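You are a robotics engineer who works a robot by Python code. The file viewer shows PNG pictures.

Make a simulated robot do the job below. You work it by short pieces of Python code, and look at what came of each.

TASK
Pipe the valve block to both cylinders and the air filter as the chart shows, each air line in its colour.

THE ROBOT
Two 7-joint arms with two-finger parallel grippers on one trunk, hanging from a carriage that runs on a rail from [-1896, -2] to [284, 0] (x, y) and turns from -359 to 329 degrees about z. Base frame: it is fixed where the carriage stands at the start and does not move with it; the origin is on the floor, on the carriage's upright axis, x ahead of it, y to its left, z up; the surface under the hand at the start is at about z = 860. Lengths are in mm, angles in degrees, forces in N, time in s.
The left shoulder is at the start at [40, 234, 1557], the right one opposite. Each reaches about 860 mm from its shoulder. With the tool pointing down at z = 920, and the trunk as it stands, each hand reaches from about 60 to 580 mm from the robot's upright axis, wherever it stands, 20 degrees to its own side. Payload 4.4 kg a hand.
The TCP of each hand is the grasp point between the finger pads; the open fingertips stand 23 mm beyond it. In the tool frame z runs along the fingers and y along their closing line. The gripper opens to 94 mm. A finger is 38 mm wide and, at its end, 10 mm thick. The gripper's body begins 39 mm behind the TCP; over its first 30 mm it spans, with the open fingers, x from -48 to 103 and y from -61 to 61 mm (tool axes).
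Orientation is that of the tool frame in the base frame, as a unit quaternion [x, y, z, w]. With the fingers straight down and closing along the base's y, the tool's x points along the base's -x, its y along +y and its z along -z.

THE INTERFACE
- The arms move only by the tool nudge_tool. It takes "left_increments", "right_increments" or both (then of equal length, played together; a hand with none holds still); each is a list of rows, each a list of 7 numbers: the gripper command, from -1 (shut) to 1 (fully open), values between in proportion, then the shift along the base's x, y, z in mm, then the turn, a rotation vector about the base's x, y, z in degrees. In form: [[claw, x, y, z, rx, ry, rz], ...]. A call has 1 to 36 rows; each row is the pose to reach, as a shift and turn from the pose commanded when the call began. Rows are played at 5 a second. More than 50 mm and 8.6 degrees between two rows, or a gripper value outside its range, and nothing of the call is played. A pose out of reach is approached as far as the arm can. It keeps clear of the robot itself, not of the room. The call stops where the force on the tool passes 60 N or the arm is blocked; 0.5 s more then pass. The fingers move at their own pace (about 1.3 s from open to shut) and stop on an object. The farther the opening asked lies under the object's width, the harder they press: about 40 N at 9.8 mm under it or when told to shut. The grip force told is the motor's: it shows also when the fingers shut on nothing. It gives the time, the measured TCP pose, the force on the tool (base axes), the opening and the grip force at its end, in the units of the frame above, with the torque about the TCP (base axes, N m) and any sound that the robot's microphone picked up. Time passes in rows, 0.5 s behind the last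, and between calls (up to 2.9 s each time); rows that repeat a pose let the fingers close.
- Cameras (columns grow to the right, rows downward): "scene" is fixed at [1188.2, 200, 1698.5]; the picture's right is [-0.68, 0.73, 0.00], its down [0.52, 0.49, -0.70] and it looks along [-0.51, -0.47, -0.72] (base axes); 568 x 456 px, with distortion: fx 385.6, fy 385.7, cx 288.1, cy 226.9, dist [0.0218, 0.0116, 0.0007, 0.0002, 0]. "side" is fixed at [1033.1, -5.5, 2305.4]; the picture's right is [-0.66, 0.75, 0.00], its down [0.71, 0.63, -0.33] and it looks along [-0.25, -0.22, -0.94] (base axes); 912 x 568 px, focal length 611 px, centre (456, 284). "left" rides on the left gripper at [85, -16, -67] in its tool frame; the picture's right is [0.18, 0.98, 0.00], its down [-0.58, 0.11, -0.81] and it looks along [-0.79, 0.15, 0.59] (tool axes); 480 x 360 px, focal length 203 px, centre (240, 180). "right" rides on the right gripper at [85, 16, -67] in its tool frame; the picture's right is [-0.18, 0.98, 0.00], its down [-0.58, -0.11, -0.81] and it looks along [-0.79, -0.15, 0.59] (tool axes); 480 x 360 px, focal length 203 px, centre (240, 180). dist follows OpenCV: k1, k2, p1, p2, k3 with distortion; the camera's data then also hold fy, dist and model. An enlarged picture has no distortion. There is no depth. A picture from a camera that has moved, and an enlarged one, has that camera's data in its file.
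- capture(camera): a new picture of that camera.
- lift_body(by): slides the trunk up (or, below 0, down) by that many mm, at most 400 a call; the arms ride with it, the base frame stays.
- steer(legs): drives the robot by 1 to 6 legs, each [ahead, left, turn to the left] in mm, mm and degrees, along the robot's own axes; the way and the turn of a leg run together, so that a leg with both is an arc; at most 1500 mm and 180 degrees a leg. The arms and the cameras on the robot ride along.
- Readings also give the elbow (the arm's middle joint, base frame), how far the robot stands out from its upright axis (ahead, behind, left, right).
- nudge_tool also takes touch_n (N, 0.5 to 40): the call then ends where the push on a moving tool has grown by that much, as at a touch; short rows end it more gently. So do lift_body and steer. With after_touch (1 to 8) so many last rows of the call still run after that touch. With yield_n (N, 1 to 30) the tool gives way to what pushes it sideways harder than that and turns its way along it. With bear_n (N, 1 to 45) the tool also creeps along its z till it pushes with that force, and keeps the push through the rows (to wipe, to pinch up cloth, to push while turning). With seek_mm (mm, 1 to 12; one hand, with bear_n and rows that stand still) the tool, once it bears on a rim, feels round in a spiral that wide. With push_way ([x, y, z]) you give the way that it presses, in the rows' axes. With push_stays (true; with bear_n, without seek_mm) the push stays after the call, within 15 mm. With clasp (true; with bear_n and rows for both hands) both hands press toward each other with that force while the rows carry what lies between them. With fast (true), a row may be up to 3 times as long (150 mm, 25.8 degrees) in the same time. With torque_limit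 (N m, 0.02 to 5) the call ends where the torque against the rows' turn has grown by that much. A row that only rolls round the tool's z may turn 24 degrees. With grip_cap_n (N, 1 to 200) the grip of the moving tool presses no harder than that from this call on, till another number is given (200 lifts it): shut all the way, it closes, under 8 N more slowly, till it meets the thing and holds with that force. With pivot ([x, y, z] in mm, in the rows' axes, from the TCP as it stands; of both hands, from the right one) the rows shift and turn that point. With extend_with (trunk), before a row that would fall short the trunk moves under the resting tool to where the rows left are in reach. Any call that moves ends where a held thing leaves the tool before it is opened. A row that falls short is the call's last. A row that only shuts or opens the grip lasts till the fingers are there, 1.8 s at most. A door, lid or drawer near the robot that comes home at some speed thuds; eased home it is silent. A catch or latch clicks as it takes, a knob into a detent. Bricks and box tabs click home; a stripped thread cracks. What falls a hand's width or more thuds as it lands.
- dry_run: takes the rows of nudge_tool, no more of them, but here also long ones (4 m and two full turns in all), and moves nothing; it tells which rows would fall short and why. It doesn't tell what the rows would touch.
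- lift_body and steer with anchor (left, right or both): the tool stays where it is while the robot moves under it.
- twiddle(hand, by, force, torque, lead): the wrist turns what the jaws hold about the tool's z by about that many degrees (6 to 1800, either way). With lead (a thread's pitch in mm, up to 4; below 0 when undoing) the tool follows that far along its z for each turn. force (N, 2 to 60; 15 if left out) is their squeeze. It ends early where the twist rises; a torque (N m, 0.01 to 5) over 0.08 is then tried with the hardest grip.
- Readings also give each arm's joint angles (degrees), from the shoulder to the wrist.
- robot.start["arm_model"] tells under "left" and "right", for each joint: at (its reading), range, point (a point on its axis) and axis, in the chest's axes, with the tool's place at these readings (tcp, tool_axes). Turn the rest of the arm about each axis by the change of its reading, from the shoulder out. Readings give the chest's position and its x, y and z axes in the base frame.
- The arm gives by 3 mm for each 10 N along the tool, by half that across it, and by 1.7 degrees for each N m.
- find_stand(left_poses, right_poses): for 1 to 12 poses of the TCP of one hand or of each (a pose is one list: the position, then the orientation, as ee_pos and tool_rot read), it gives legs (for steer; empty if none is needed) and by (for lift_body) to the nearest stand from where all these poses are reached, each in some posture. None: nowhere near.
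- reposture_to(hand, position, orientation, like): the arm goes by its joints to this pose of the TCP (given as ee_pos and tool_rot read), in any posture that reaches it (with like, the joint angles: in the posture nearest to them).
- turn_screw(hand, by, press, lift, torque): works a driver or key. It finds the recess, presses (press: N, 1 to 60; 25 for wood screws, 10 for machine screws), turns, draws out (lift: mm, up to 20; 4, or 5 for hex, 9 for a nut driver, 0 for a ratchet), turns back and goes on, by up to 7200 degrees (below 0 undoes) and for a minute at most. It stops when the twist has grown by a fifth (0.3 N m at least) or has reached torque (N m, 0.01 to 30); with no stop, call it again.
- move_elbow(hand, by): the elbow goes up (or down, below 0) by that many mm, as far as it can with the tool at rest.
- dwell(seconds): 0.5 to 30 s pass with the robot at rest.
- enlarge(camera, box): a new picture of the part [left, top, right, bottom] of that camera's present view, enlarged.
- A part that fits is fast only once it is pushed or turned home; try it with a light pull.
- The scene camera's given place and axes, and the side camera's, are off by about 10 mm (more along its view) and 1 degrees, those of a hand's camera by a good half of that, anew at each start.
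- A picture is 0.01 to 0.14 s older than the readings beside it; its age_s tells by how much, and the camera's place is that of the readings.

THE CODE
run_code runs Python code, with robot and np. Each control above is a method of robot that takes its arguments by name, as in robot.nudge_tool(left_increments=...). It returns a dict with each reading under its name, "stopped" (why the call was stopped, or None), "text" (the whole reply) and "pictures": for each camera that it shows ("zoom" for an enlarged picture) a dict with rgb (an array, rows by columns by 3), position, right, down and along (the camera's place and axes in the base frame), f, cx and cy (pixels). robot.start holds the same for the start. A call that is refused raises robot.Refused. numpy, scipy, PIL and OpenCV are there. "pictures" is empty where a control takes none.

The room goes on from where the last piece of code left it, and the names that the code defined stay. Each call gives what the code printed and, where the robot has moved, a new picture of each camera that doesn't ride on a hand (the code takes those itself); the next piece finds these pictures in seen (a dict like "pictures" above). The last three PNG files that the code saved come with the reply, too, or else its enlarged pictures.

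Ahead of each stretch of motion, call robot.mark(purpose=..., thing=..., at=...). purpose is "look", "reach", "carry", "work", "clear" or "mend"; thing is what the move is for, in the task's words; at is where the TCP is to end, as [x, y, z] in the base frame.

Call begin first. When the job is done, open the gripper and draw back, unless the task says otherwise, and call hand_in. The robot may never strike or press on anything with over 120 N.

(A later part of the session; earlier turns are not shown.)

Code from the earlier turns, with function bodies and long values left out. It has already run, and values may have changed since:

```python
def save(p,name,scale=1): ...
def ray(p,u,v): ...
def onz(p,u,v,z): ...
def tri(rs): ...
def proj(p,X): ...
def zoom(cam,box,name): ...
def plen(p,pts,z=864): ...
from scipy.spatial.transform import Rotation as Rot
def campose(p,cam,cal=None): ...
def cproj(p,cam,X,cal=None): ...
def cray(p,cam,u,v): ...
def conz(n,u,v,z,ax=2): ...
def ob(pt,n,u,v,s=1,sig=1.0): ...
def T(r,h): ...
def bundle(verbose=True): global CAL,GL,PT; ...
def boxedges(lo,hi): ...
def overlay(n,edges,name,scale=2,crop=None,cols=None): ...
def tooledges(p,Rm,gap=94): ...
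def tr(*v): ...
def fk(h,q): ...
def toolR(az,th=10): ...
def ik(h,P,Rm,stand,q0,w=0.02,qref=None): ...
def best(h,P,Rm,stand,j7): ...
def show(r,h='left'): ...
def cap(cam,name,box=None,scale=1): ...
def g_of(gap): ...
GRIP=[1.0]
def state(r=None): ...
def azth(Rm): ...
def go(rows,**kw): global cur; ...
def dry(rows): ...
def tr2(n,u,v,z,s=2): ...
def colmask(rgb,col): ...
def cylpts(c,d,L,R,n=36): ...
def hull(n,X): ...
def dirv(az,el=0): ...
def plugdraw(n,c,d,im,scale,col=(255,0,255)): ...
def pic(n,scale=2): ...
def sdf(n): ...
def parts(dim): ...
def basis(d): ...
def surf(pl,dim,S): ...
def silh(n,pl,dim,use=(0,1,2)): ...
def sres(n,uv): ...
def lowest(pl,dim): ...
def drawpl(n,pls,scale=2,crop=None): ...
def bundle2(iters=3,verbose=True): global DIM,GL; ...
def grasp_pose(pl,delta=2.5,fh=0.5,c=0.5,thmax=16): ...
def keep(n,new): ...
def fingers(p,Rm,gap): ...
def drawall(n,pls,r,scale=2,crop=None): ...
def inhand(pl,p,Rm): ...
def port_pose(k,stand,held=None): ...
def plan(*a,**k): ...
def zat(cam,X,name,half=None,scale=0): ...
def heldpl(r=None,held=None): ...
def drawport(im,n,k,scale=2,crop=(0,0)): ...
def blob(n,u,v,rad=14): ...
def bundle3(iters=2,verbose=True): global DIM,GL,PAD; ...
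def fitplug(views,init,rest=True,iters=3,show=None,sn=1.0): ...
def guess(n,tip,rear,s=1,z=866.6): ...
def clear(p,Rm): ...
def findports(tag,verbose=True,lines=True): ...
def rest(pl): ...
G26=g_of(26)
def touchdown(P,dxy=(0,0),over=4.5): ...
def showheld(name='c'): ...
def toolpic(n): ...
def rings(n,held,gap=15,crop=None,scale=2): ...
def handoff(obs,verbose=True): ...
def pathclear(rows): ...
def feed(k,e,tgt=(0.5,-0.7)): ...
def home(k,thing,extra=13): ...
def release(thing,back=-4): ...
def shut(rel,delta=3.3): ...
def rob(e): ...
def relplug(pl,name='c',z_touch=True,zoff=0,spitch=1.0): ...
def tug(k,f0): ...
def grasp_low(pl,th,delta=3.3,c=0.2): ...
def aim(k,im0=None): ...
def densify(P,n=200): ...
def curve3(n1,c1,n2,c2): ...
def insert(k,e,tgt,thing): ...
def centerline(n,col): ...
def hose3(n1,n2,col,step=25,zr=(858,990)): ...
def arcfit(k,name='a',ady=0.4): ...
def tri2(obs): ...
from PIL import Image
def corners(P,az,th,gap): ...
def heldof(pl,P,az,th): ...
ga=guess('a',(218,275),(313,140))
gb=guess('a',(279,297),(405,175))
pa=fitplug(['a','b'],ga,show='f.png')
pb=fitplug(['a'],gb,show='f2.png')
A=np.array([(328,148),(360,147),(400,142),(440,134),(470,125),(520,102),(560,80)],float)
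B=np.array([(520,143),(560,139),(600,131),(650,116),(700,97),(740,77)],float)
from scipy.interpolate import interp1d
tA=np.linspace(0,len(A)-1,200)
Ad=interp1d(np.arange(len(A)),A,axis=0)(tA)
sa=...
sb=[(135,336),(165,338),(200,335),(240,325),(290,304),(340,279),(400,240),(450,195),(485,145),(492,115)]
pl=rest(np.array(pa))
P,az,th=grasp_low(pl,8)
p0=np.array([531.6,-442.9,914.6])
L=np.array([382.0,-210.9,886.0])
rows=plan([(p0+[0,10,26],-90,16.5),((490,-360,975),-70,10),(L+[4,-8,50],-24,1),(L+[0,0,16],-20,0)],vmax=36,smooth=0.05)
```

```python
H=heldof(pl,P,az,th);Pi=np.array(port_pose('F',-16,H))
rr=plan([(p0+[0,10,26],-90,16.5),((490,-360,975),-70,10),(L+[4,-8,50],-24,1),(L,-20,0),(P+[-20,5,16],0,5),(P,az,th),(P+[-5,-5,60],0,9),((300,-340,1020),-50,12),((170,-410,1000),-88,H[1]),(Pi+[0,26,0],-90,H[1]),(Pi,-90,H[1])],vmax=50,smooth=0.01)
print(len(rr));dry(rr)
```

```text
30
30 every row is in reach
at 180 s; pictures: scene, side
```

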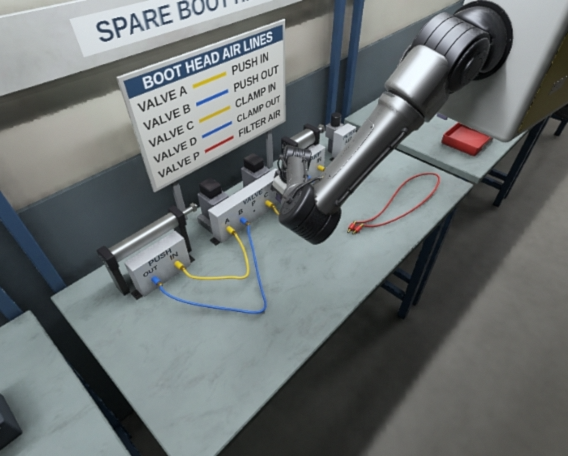

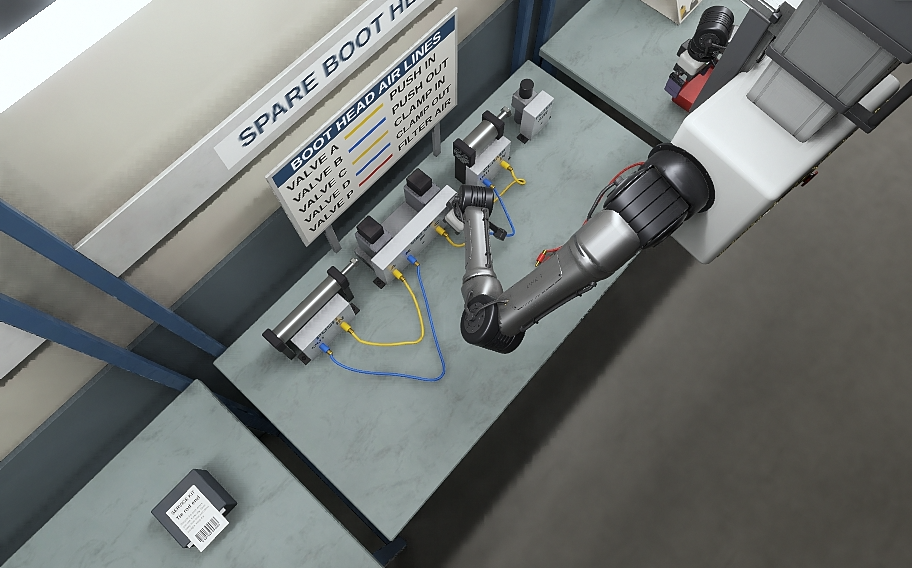

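```python
release('blue air line',-2)
rows=plan([(p0+[0,10,26],-90,16.5),((490,-360,975),-70,10),(L+[4,-8,50],-24,1),(L+[0,0,16],-20,0)],vmax=36,smooth=0.05)
robot.mark(purpose='reach',thing='near strand of the red air line',at=[float(v) for v in L])
r=go(rows);state()
cap('left','c',[120,20,400,230],1)
```

```text
t 181.5 stopped None pos [531.0, -442.1, 914.6] F [-0.1, 0.1, 0.5] Tq [-0.03, -0.01, 0.01] gap 26.4 gf 0.1 q [8.2, 44.0, -42.0, 101.6, 25.1, -67.1, 50.0] el [744.0, -166.4, 1157.8]
   az,th [-90.06, 16.75] roll 0.17 rows 3 chest z 1437.7
    ["left joints allow a turn about the tool's z of: [290.0, -190.0]"]
t 184.5 stopped None pos [381.8, -211.1, 901.3] F [-0.2, -0.2, -0.2] Tq [-0.01, -0.02, 0.02] gap 26.4 gf 0.1 q [-19.1, 18.7, -36.3, 117.4, 2.6, -90.9, 117.8] el [622.9, 9.0, 1090.3]
   az,th [-19.81, 0.15] roll -0.21 rows 13 chest z 1437.7
    ["left joints allow a turn about the tool's z of: [360.0, -80.0]"]
at 185 s; pictures: scene, side, c.png
```

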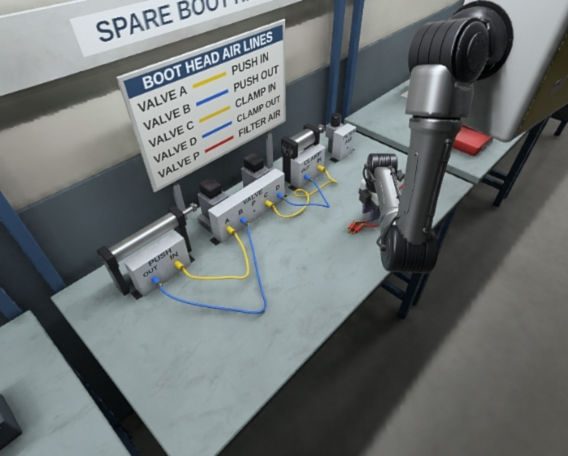

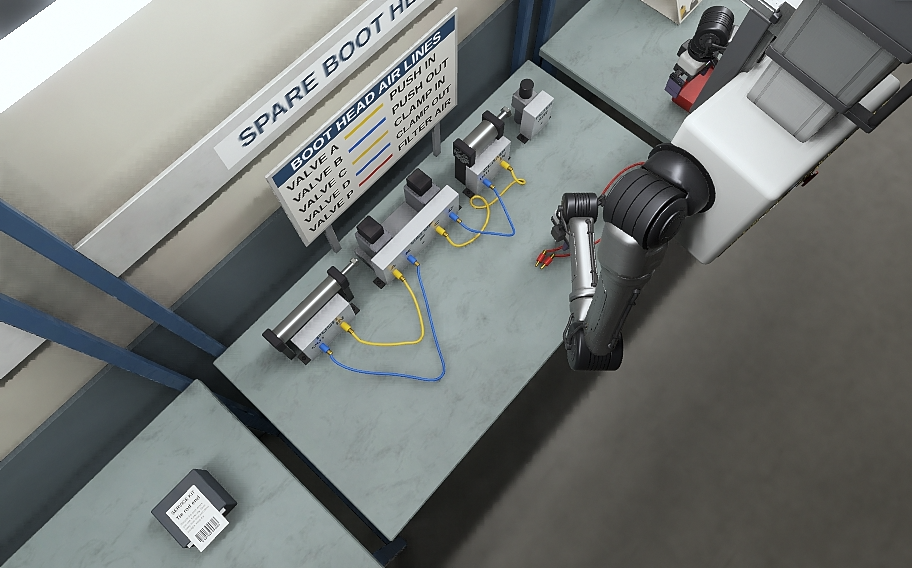

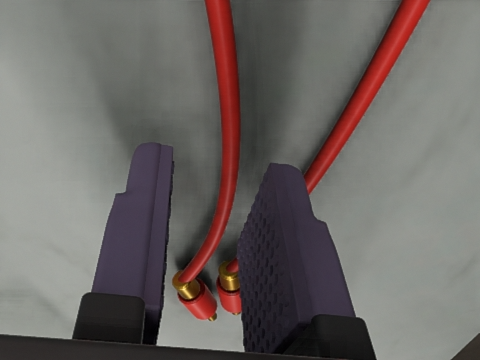

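```python
a=np.radians(-20);fw=np.array([np.cos(a),np.sin(a)]);lt=np.array([-fw[1],fw[0]])
def fl(X): 
    d=np.array(X)[:2]-np.array([381.8,-211.1]);return round(d@fw,1),round(d@lt,1)
for (u,v,z) in [(229,60,863),(231,120,864),(230,170,865),(224,210,866),(212,245,867.5),(190,275,869)]:
    print('ra',fl(conz('c',u,v,z)))
for (u,v,z) in [(380,65,863.5),(350,120,865),(315,175,866)]:
    print('rb',fl(conz('c',u,v,z)))
X=np.array([430,-215,866.])
zat('side',X,'b',30,1);zat('scene',X,'a',22,1)
```

```text
ra (np.float64(-36.9), np.float64(-2.2))
ra (np.float64(-21.1), np.float64(2.3))
ra (np.float64(-4.0), np.float64(6.3))
ra (np.float64(13.6), np.float64(8.3))
ra (np.float64(32.7), np.float64(7.6))
ra (np.float64(53.9), np.float64(1.5))
rb (np.float64(-43.5), np.float64(37.8))
rb (np.float64(-28.4), np.float64(37.2))
rb (np.float64(-8.3), np.float64(35.3))
at 185 s; pictures: b.png, a.png
```

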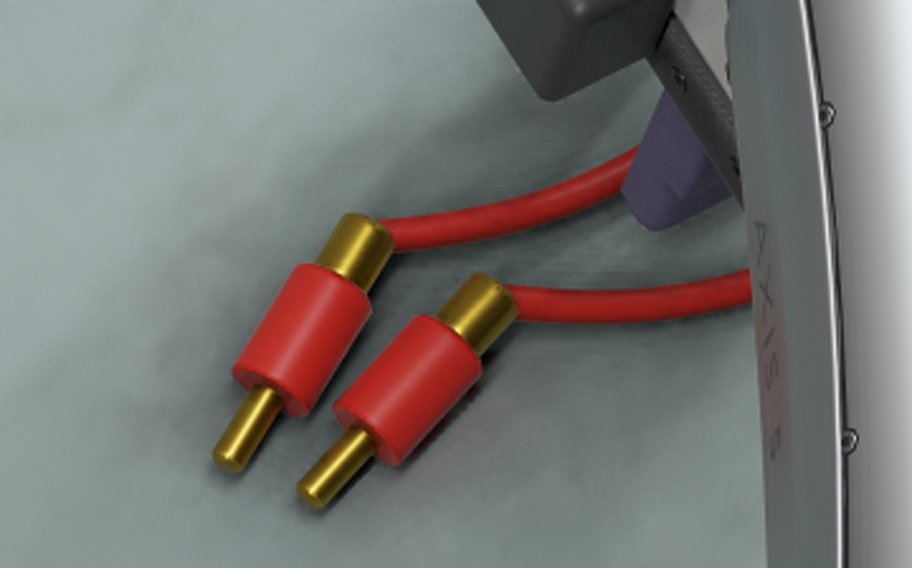

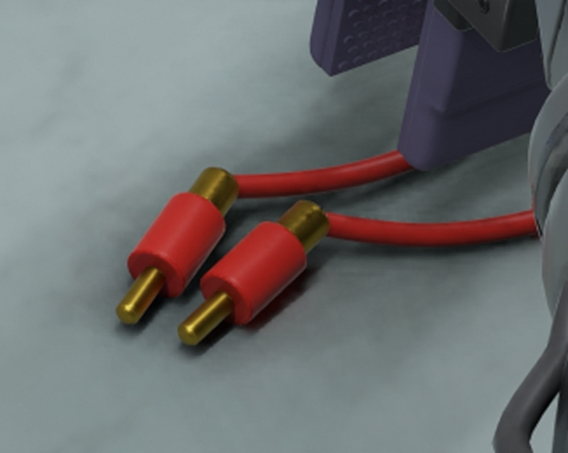

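```python
lt3=np.r_[lt,0];c0=np.array([381.8,-211.1,901.3])
g76,g34=g_of(76),g_of(34)
robot.mark(purpose='work',thing='nudge the other red plug aside to make room for a finger',at=[382.8,-208.3,886.0])
R0=[[G26,*(lt3*1.0+[0,0,-8]),0,0,0],[G26,*(lt3*1.7+[0,0,-14.5]),0,0,0],[g_of(40),*(lt3*2+[0,0,-15.5]),0,0,0],[g_of(58),*(lt3*2.4+[0,0,-15.5]),0,0,0],[g76,*(lt3*2.8+[0,0,-15.5]),0,0,0],[g76,*(lt3*3+[0,0,-15.5]),0,0,0]]
R0=[[float(x) for x in r_] for r_ in R0]
r=go(R0);state();print(GRIP)
X=np.array([430,-205,866.])
zat('side',X,'b',30,1);zat('scene',X,'a',22,1)
```

```text
t 186.4 stopped None pos [383.3, -208.0, 886.8] F [0.1, -0.4, -0.4] Tq [0.03, -0.02, 0.01] gap 76.4 gf 0.1 q [-19.4, 18.4, -36.4, 114.8, 2.1, -88.2, 117.7] el [619.4, 11.3, 1087.6]
   az,th [-19.81, 0.27] roll -0.19 rows 6 chest z 1437.7
    ["left joints allow a turn about the tool's z of: [360.0, -80.0]"]
[0.6170212765957446]
at 186 s; pictures: scene, side, b.png, a.png
```

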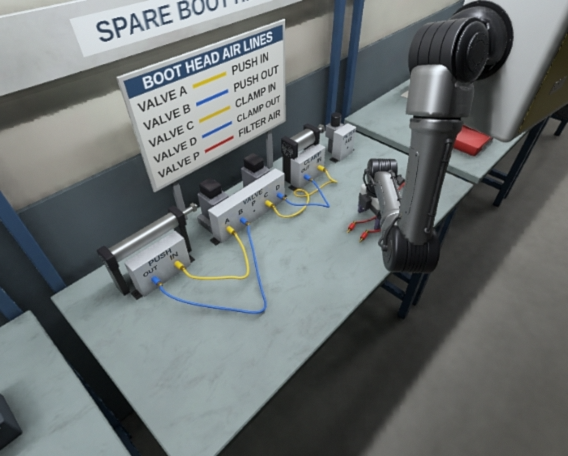

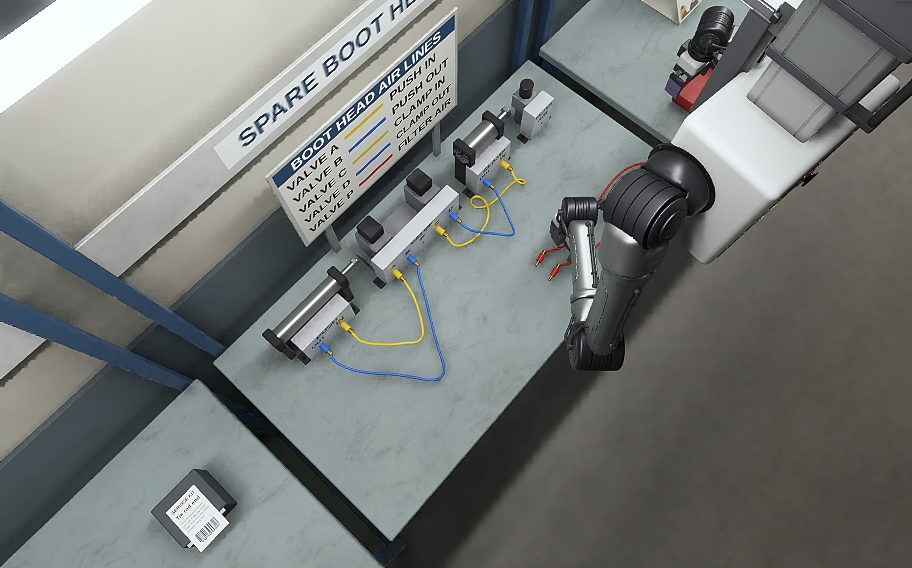

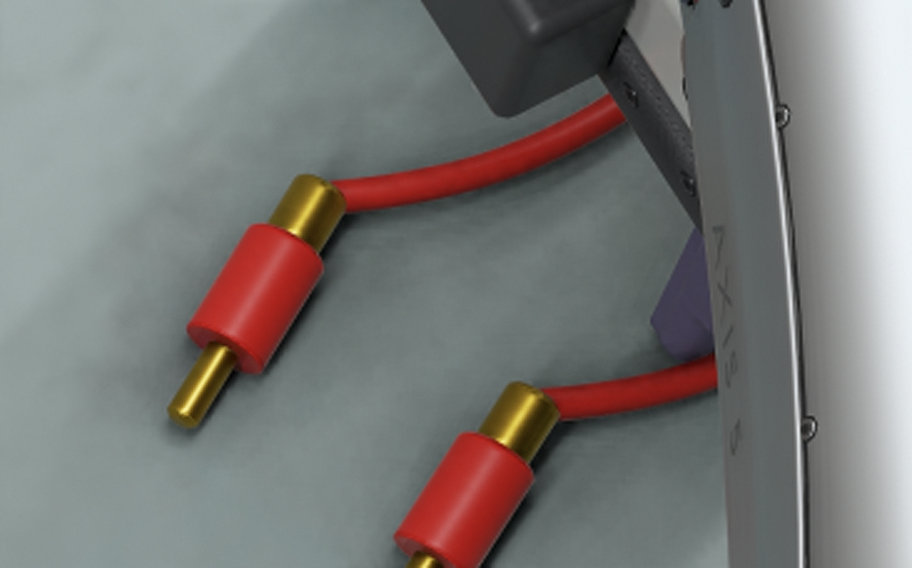

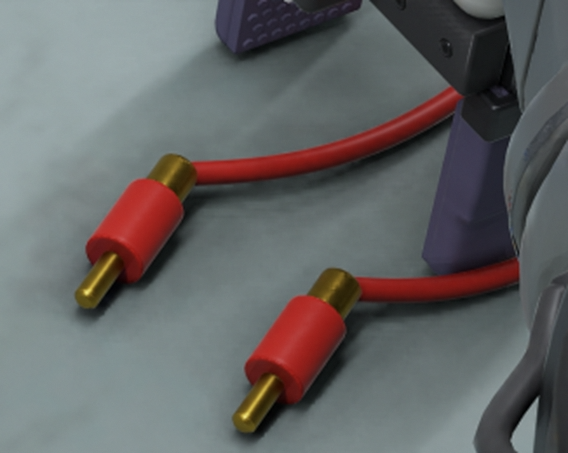

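```python
pa=fitplug(['a','b'],np.array(pa),show='f.png');print(pa)
pl=rest(np.array(pa))
P,az,th=grasp_low(pl,8);print(P,az,th)
rows=plan([(P+[-26,9,7],az-13,4.5),(P+[0,0,8],az,th)],vmax=13,smooth=0.05)
n=len(rows)
for i,r_ in enumerate(rows): r_[0]=float(np.interp(i,[0,n-2],[g_of(72),g_of(34)]))
print(np.round(rows,1))
```

```text
plug [ 480.9 -225.1  865.5    9.5   -5.4] hand offs [0. 0. 0.] low 0.0 rms 0.28
[ 480.9 -225.1  865.5    9.5   -5.4]
F above axis -2.4 TH 13.4
[ 441.8 -231.6  884.5] 9.500879530766221 8
[[  0.5   2.7  -1.2   0.4  -0.1  -0.3   1.3]
 [  0.4   9.2  -4.1   1.3  -0.3  -1.1   4.6]
 [  0.3  19.5  -8.8   2.8  -0.6  -2.5   9.8]
 [  0.1  29.9 -13.4   4.3  -0.7  -3.8  15. ]
 [ -0.   40.5 -17.4   5.1  -0.8  -5.3  20.3]
 [ -0.1  50.5 -20.9   5.4  -0.7  -6.7  25.3]
 [ -0.3  56.5 -22.9   5.7  -0.6  -7.5  28.3]
 [ -0.3  58.5 -23.6   5.7  -0.5  -7.8  29.3]]
at 186 s; pictures: f.png
```

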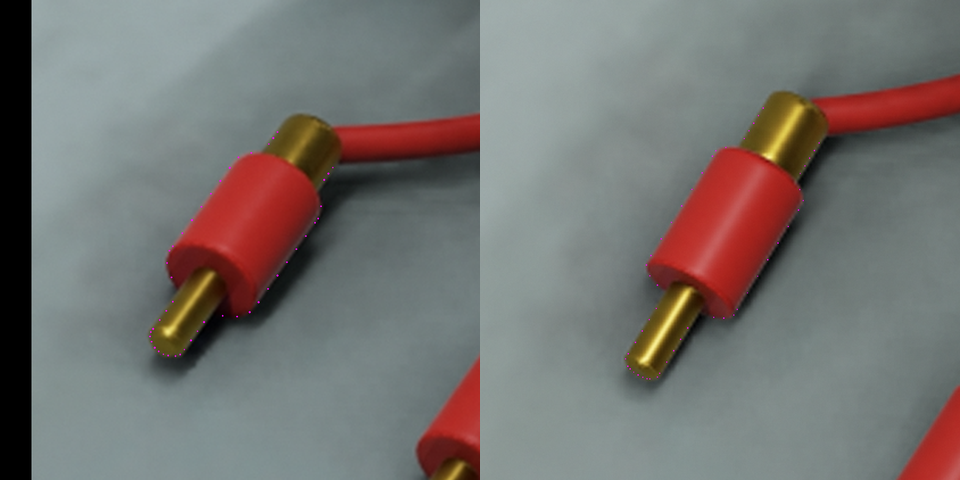

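```python
P,az,th=grasp_low(pl,9);print(P,az,th)
rows=plan([(P+[-26,9,7],az-13,5),(P+[0,0,8],az,th)],vmax=13,smooth=0.05)
n=len(rows)
for i,r_ in enumerate(rows): r_[0]=float(np.interp(i,[0,n-2],[g_of(72),g_of(34)]))
robot.mark(purpose='reach',thing='near plug of the red air line',at=[float(v) for v in P])
r=go(rows);state()
rel=relplug(pl,z_touch=False);print(rel[0])
```

```text
F above axis -1.8 TH 14.4
[ 441.5 -231.7  884.8] 9.500879530766221 9
t 188.5 stopped None pos [440.5, -232.6, 892.1] F [-0.1, 0.1, 0.1] Tq [-0.01, -0.01, -0.02] gap 33.6 gf 0.0 q [-21.8, 14.8, -25.1, 115.2, -3.0, -95.5, 135.1] el [604.5, 29.1, 1088.9]
   az,th [9.2, 8.86] roll -0.02 rows 8 chest z 1437.8
    ["left joints allow a turn about the tool's z of: [360.0, -60.0]"]
plug [ 482.8 -225.3  865.9   10.8   -3.8] edge 0.24 delta 6.2 lateral -2.5 F above axis 5.2 TH 12.8 yaw 1.5
[ 482.8 -225.3  865.9   10.8   -3.8]
at 188 s; pictures: scene, side, c.png
```

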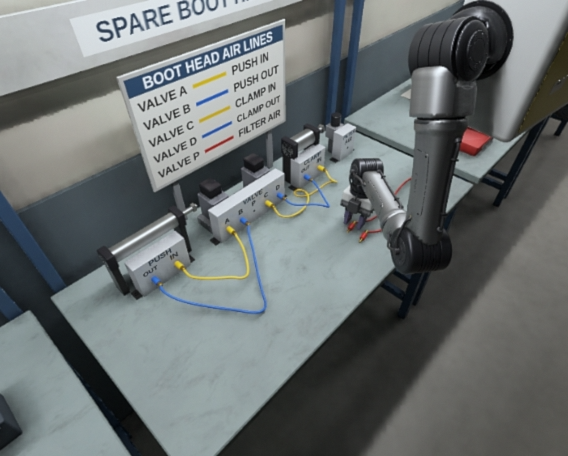

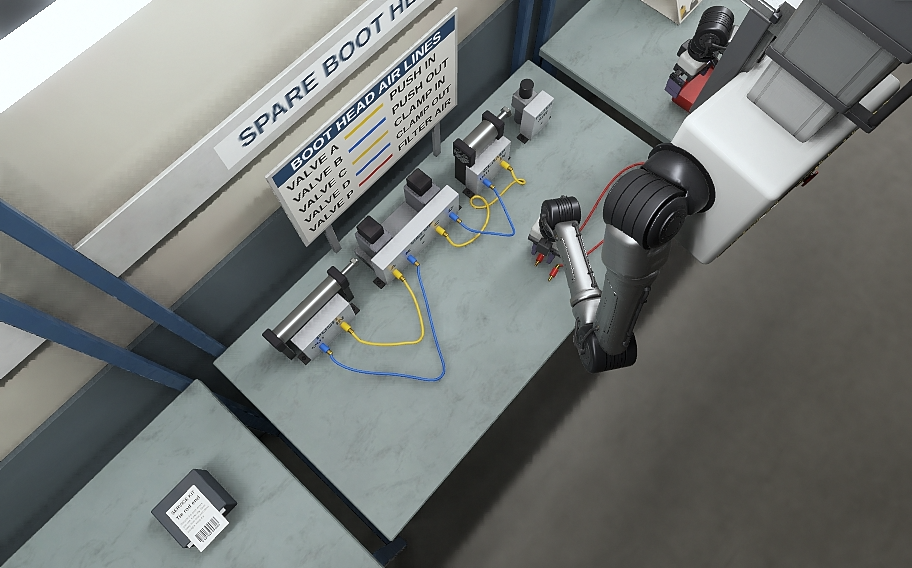

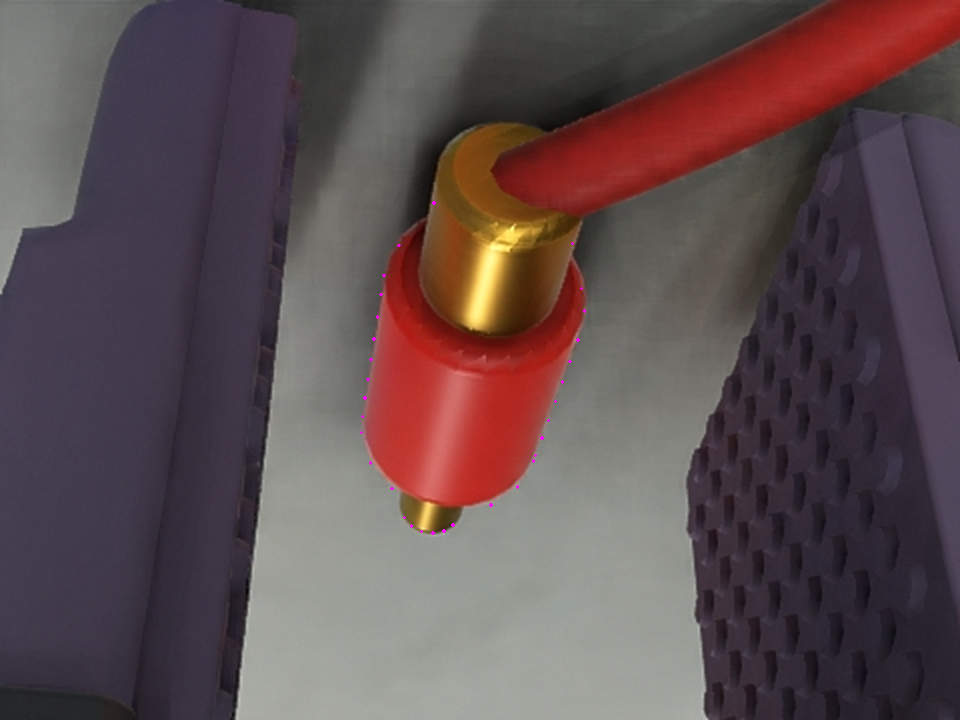

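```python
X=np.array([460,-228,866.])
zat('side',X,'b',26,0);zat('scene',X,'a',20,0)
pa2=fitplug(['a','b'],np.array(pa),show='f.png')
P2,az2,th2=grasp_low(rest(rel[0]),9);print(P2,az2,'picture pose',rel[1],'corr',(P2-rel[1])[:2])
```

```text
plug [ 481.  -225.3  866.7   10.8   -1.8] hand offs [0. 0. 0.] low 0.2 rms 2.31
F above axis -1.7 TH 12.8
[ 443.6 -232.8  884.8] 10.771479262959524 picture pose [ 440.8 -230.8  891.9] corr [ 2.8 -2. ]
at 188 s; pictures: f.png
```

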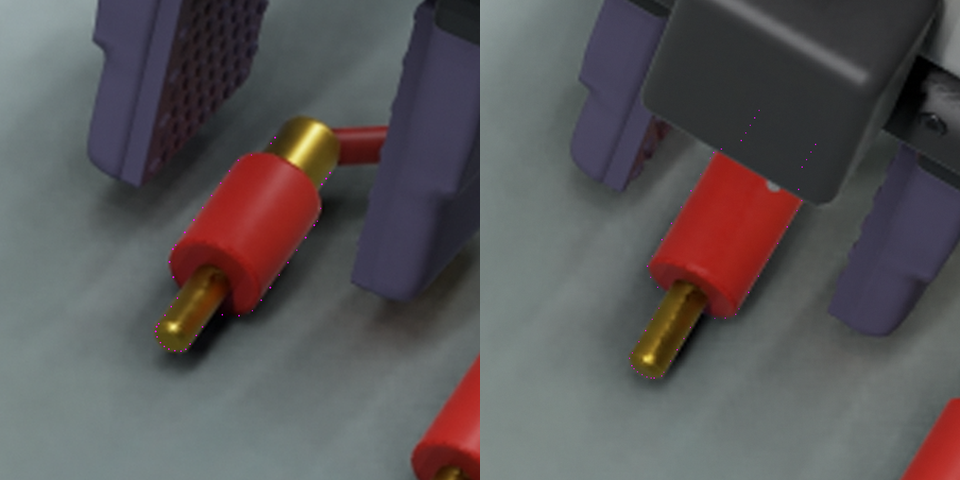

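```python
pa3=fitplug(['a'],np.array(pa2))
pa4=fitplug(['a','c'],np.array(pa3))
import dis,io
def src(f):
    s=io.StringIO();dis.dis(f,file=s);
    return ' '.join(l.split('(',1)[1].rstrip(')') for l in s.getvalue().splitlines() if '(' in l)
print(src(touchdown));print(src(shut))
```

```text
plug [ 480.8 -225.5  866.2   10.7   -2.7] hand offs [0. 0. 0.] low -0.0 rms 0.23
plug [ 480.9 -225.5  866.3   10.7   -2.6] hand offs [ 1.4  0.1 -0.2] low 0.1 rms 0.3
P 2 state + NULL 0 2 - dz, dz 4 + dz 1.5 + list + NULL dz np arange + NULL|self 0 over 1.0 - + zs, zs z to L5 z, z -0.5 bool(< to L4 to L2 z to L2 zs z go + NULL zs z to L9 z GRIP 0 dxy 0 dxy 1 float + NULL z 0 0 0 to L8 z 2.5 ('touch_n', r state + NULL p, Rm print + NULL 'low corner z' round + NULL p, Rm (18.7, 0, 22.6 @ + 2 1 r z z
rel q, p Rm dirv + NULL q 3 d basis + NULL d a, b p, Rm (-18.7, 0, 22.6 @ + F d np clip + NULL|self q None 3 F - dirv + NULL q 3 q 4 @ DIM 0 - delta - -3 3 * a np clip + NULL|self q None 3 25 d * - p - a @ -2.5 2.5 * + s np linalg norm + NULL|self s 0.8 bool(< to L1 s 0 * s go + NULL -1 float + NULL s 0 float + NULL s 1 0 0 0 0 3 * Rm T q None 3 p - s - @ tip 0 tip 1 tip azth + NULL Rm 1 q 4 - H print + NULL 'held' H H
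at 188 s; pictures: none, as the robot has not moved
```

```python
pl=rest(np.array(pa4))
P,az,th=grasp_low(pl,11)
# hand-relative correction from the hand picture
plh=np.array(rel[0]);plh[4]=pl[4];Ph,_,_=grasp_low(rest(plh),11);dxy=(Ph-rel[1])[:2];print(dxy)
Rn=toolR(az,th);Rc=toolR(9.2,8.86)
Rn=Rn if hasattr(Rn,'as_rotvec') else Rot.from_matrix(Rn);Rc=Rc if hasattr(Rc,'as_rotvec') else Rot.from_matrix(Rc)
rv=np.degrees((Rn*Rc.inv()).as_rotvec());print(rv)
dz=P[2]-892.1
zs=[dz+4,dz+1.5]+list(dz-np.arange(0,4.5,1.0))
rows=[[GRIP[0],float(dxy[0]),float(dxy[1]),float(z),*map(float,rv)] for z in zs]
r=go(rows,touch_n=2.5);state()
rel=relplug(pl);print(rel[0],rel[1])
```

```text
F above axis -0.4 TH 13.6
F above axis -0.4 TH 13.6
[ 2.3 -2.1]
[ 0.4 -2.1  1.5]
t 189.9 stopped stopped in row 5 (left hand): the force on the tool changed by as much as was asked; the commanded pose now lies on the row's line, as far along as the tool got pos [444.5, -233.5, 885.8] F [0.0, 0.3, 0.2] Tq [-0.01, -0.01, -0.01] gap 33.6 gf 0.1 q [-21.3, 14.2, -24.8, 113.5, -4.3, -96.0, 135.9] el [601.5, 25.4, 1086.1]
   az,th [10.71, 10.71] roll -0.08 rows 7 chest z 1437.8
    ["left joints allow a turn about the tool's z of: [360.0, -60.0]", "stopped in row 5 (left hand): the force on the tool changed by as much as was asked; the commanded pose now lies on the row's line, as far along as the tool got"]
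plug [ 480.5 -226.6  867.3   10.3   -2.3] edge 0.32 delta 1.1 lateral 0.2 F above axis -0.5 TH 13.0 yaw -0.3
[ 480.5 -226.6  867.3   10.3   -2.3] [ 443.  -233.7  886.1]
at 190 s; pictures: scene, side, c.png
```

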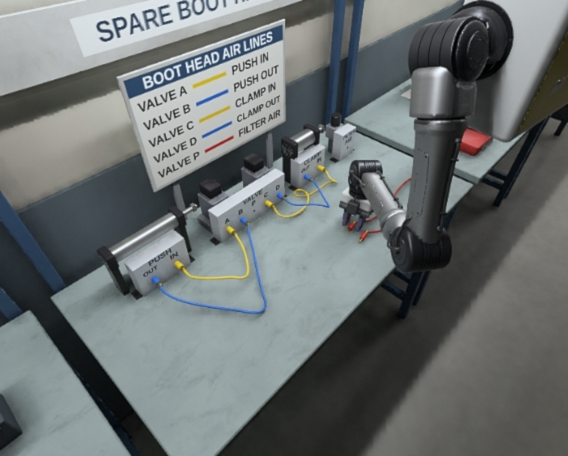

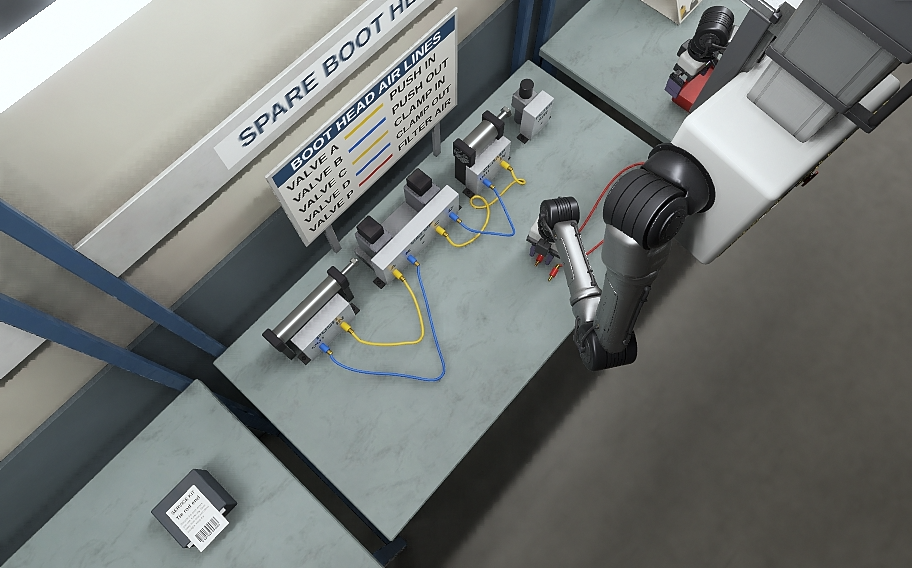

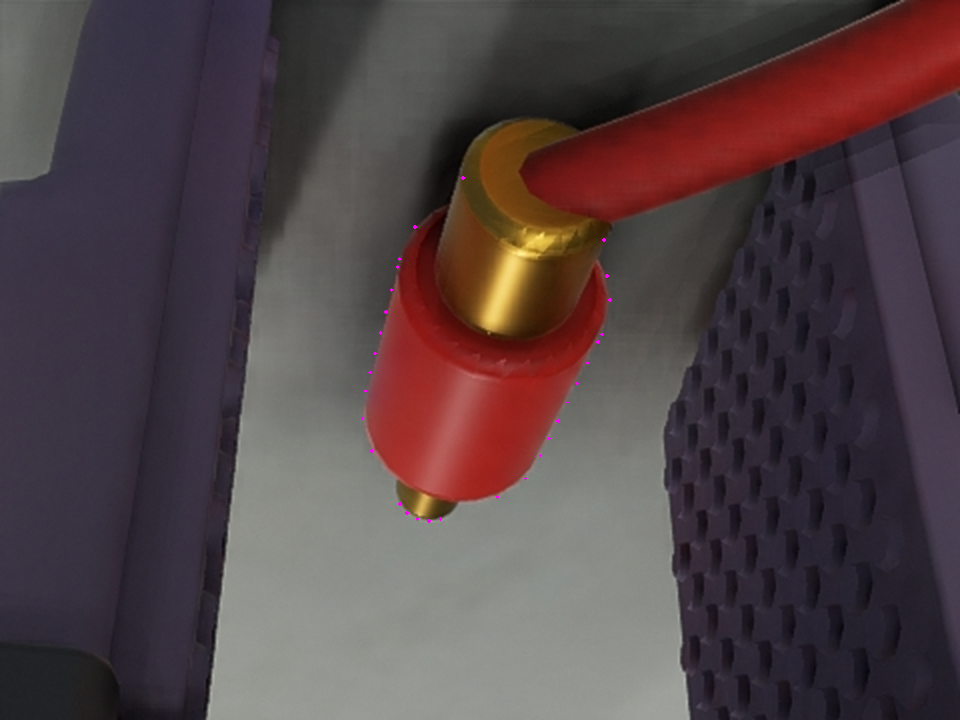

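```python
HELD=shut(rel,4.0);print(HELD)
cap('left','c',[200,100,290,205],0);im0=rings('c',HELD,13)
Image.fromarray(im0).save('r.png')
X=np.array([460,-228,866.])
zat('side',X,'b',26,0);zat('scene',X,'a',20,1)
```

```text
t 190.7 stopped None pos [440.6, -234.3, 885.3] F [-0.8, 1.0, 0.1] Tq [0.0, 0.02, -0.05] gap 13.7 gf 32.8 q [-21.2, 13.8, -25.0, 113.4, -4.6, -96.1, 136.0] el [599.6, 26.2, 1082.8]
   az,th [10.71, 10.71] roll -0.08 rows 3 chest z 1437.8
    ["left joints allow a turn about the tool's z of: [360.0, -60.0]"]
held (array([-36.9,   0. ,  26.1]), np.float64(13.005529482679853))
(array([-36.9,   0. ,  26.1]), np.float64(13.005529482679853))
at 192 s; pictures: scene, side, r.png, a.png
```

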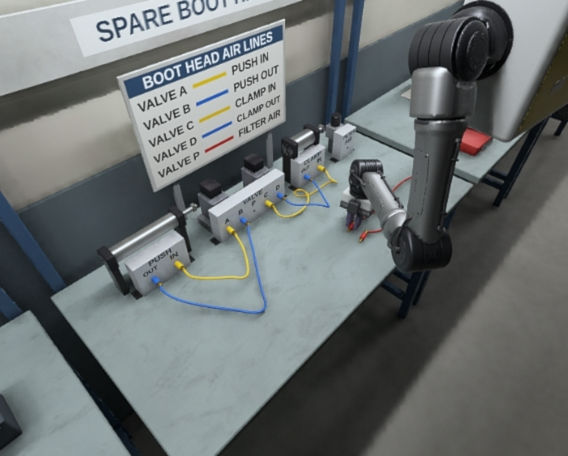

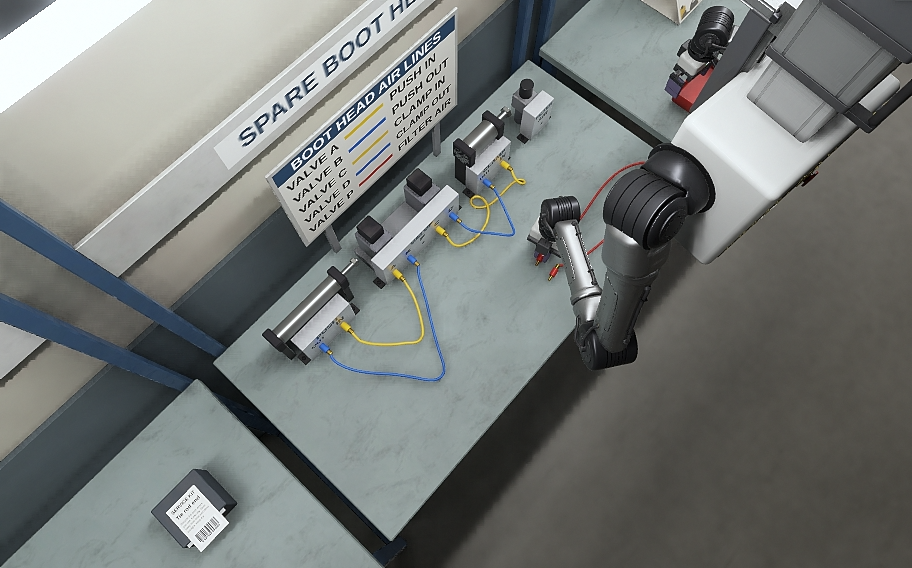

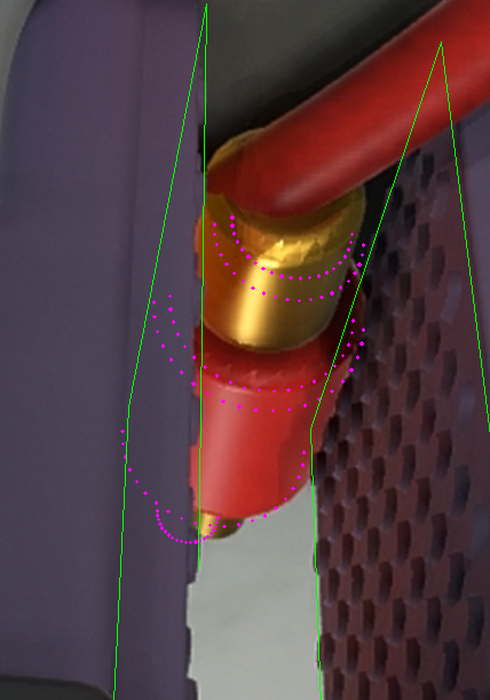

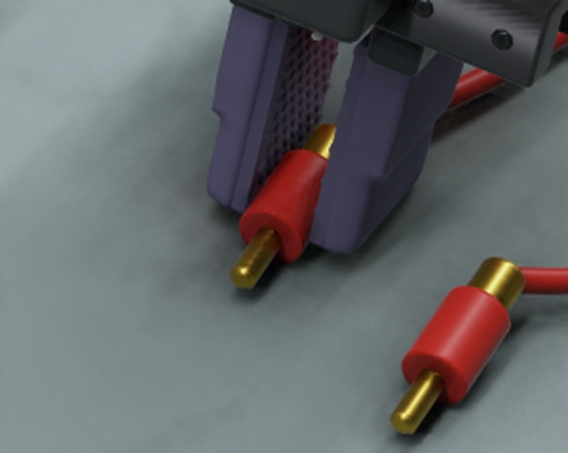

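```python
cap('left','c',[215,110,285,190],0)
zat('side',X,'b',20,0);zat('scene',X,'a',16,0)
rgb=lambda n: pic(n)['rgb'] if isinstance(pic(n),dict) else pic(n)[0]['rgb']
print(type(pic('c')))
q=fitplug(['a'],np.array([481,-225,866.5,14,-1.]),show='f.png')
```

```text
<class 'PIL.Image.Image'>
plug [ 482.7 -222.5  871.    17.1    6.7] hand offs [0. 0. 0.] low -0.0 rms 1.08
at 195 s; pictures: f.png
```

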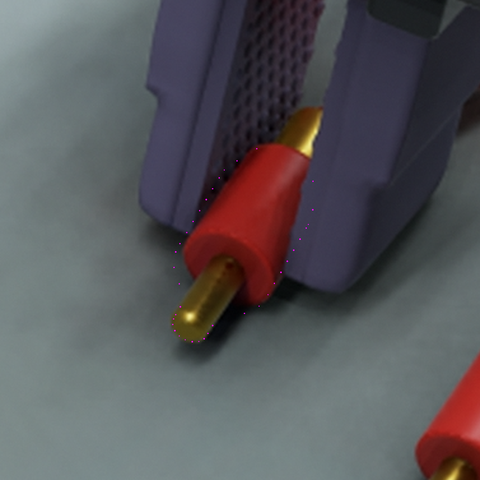

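```python
cap('left','c',[220,110,280,190],0)
zat('side',np.array([470,-227,866.]),'b',14,0);zat('scene',np.array([468,-227,866.]),'a',12,0)
for n in 'abc':
    im=pic(n);print(n,im.size);im.resize((im.size[0]*2,im.size[1]*2),Image.LANCZOS).save(n+'2.png') if n!='b' else im.save('b2.png')
```

```text
a (1136, 906)
b (1824, 1136)
c (960, 720)
at 195 s; pictures: b2.png, c2.png
```

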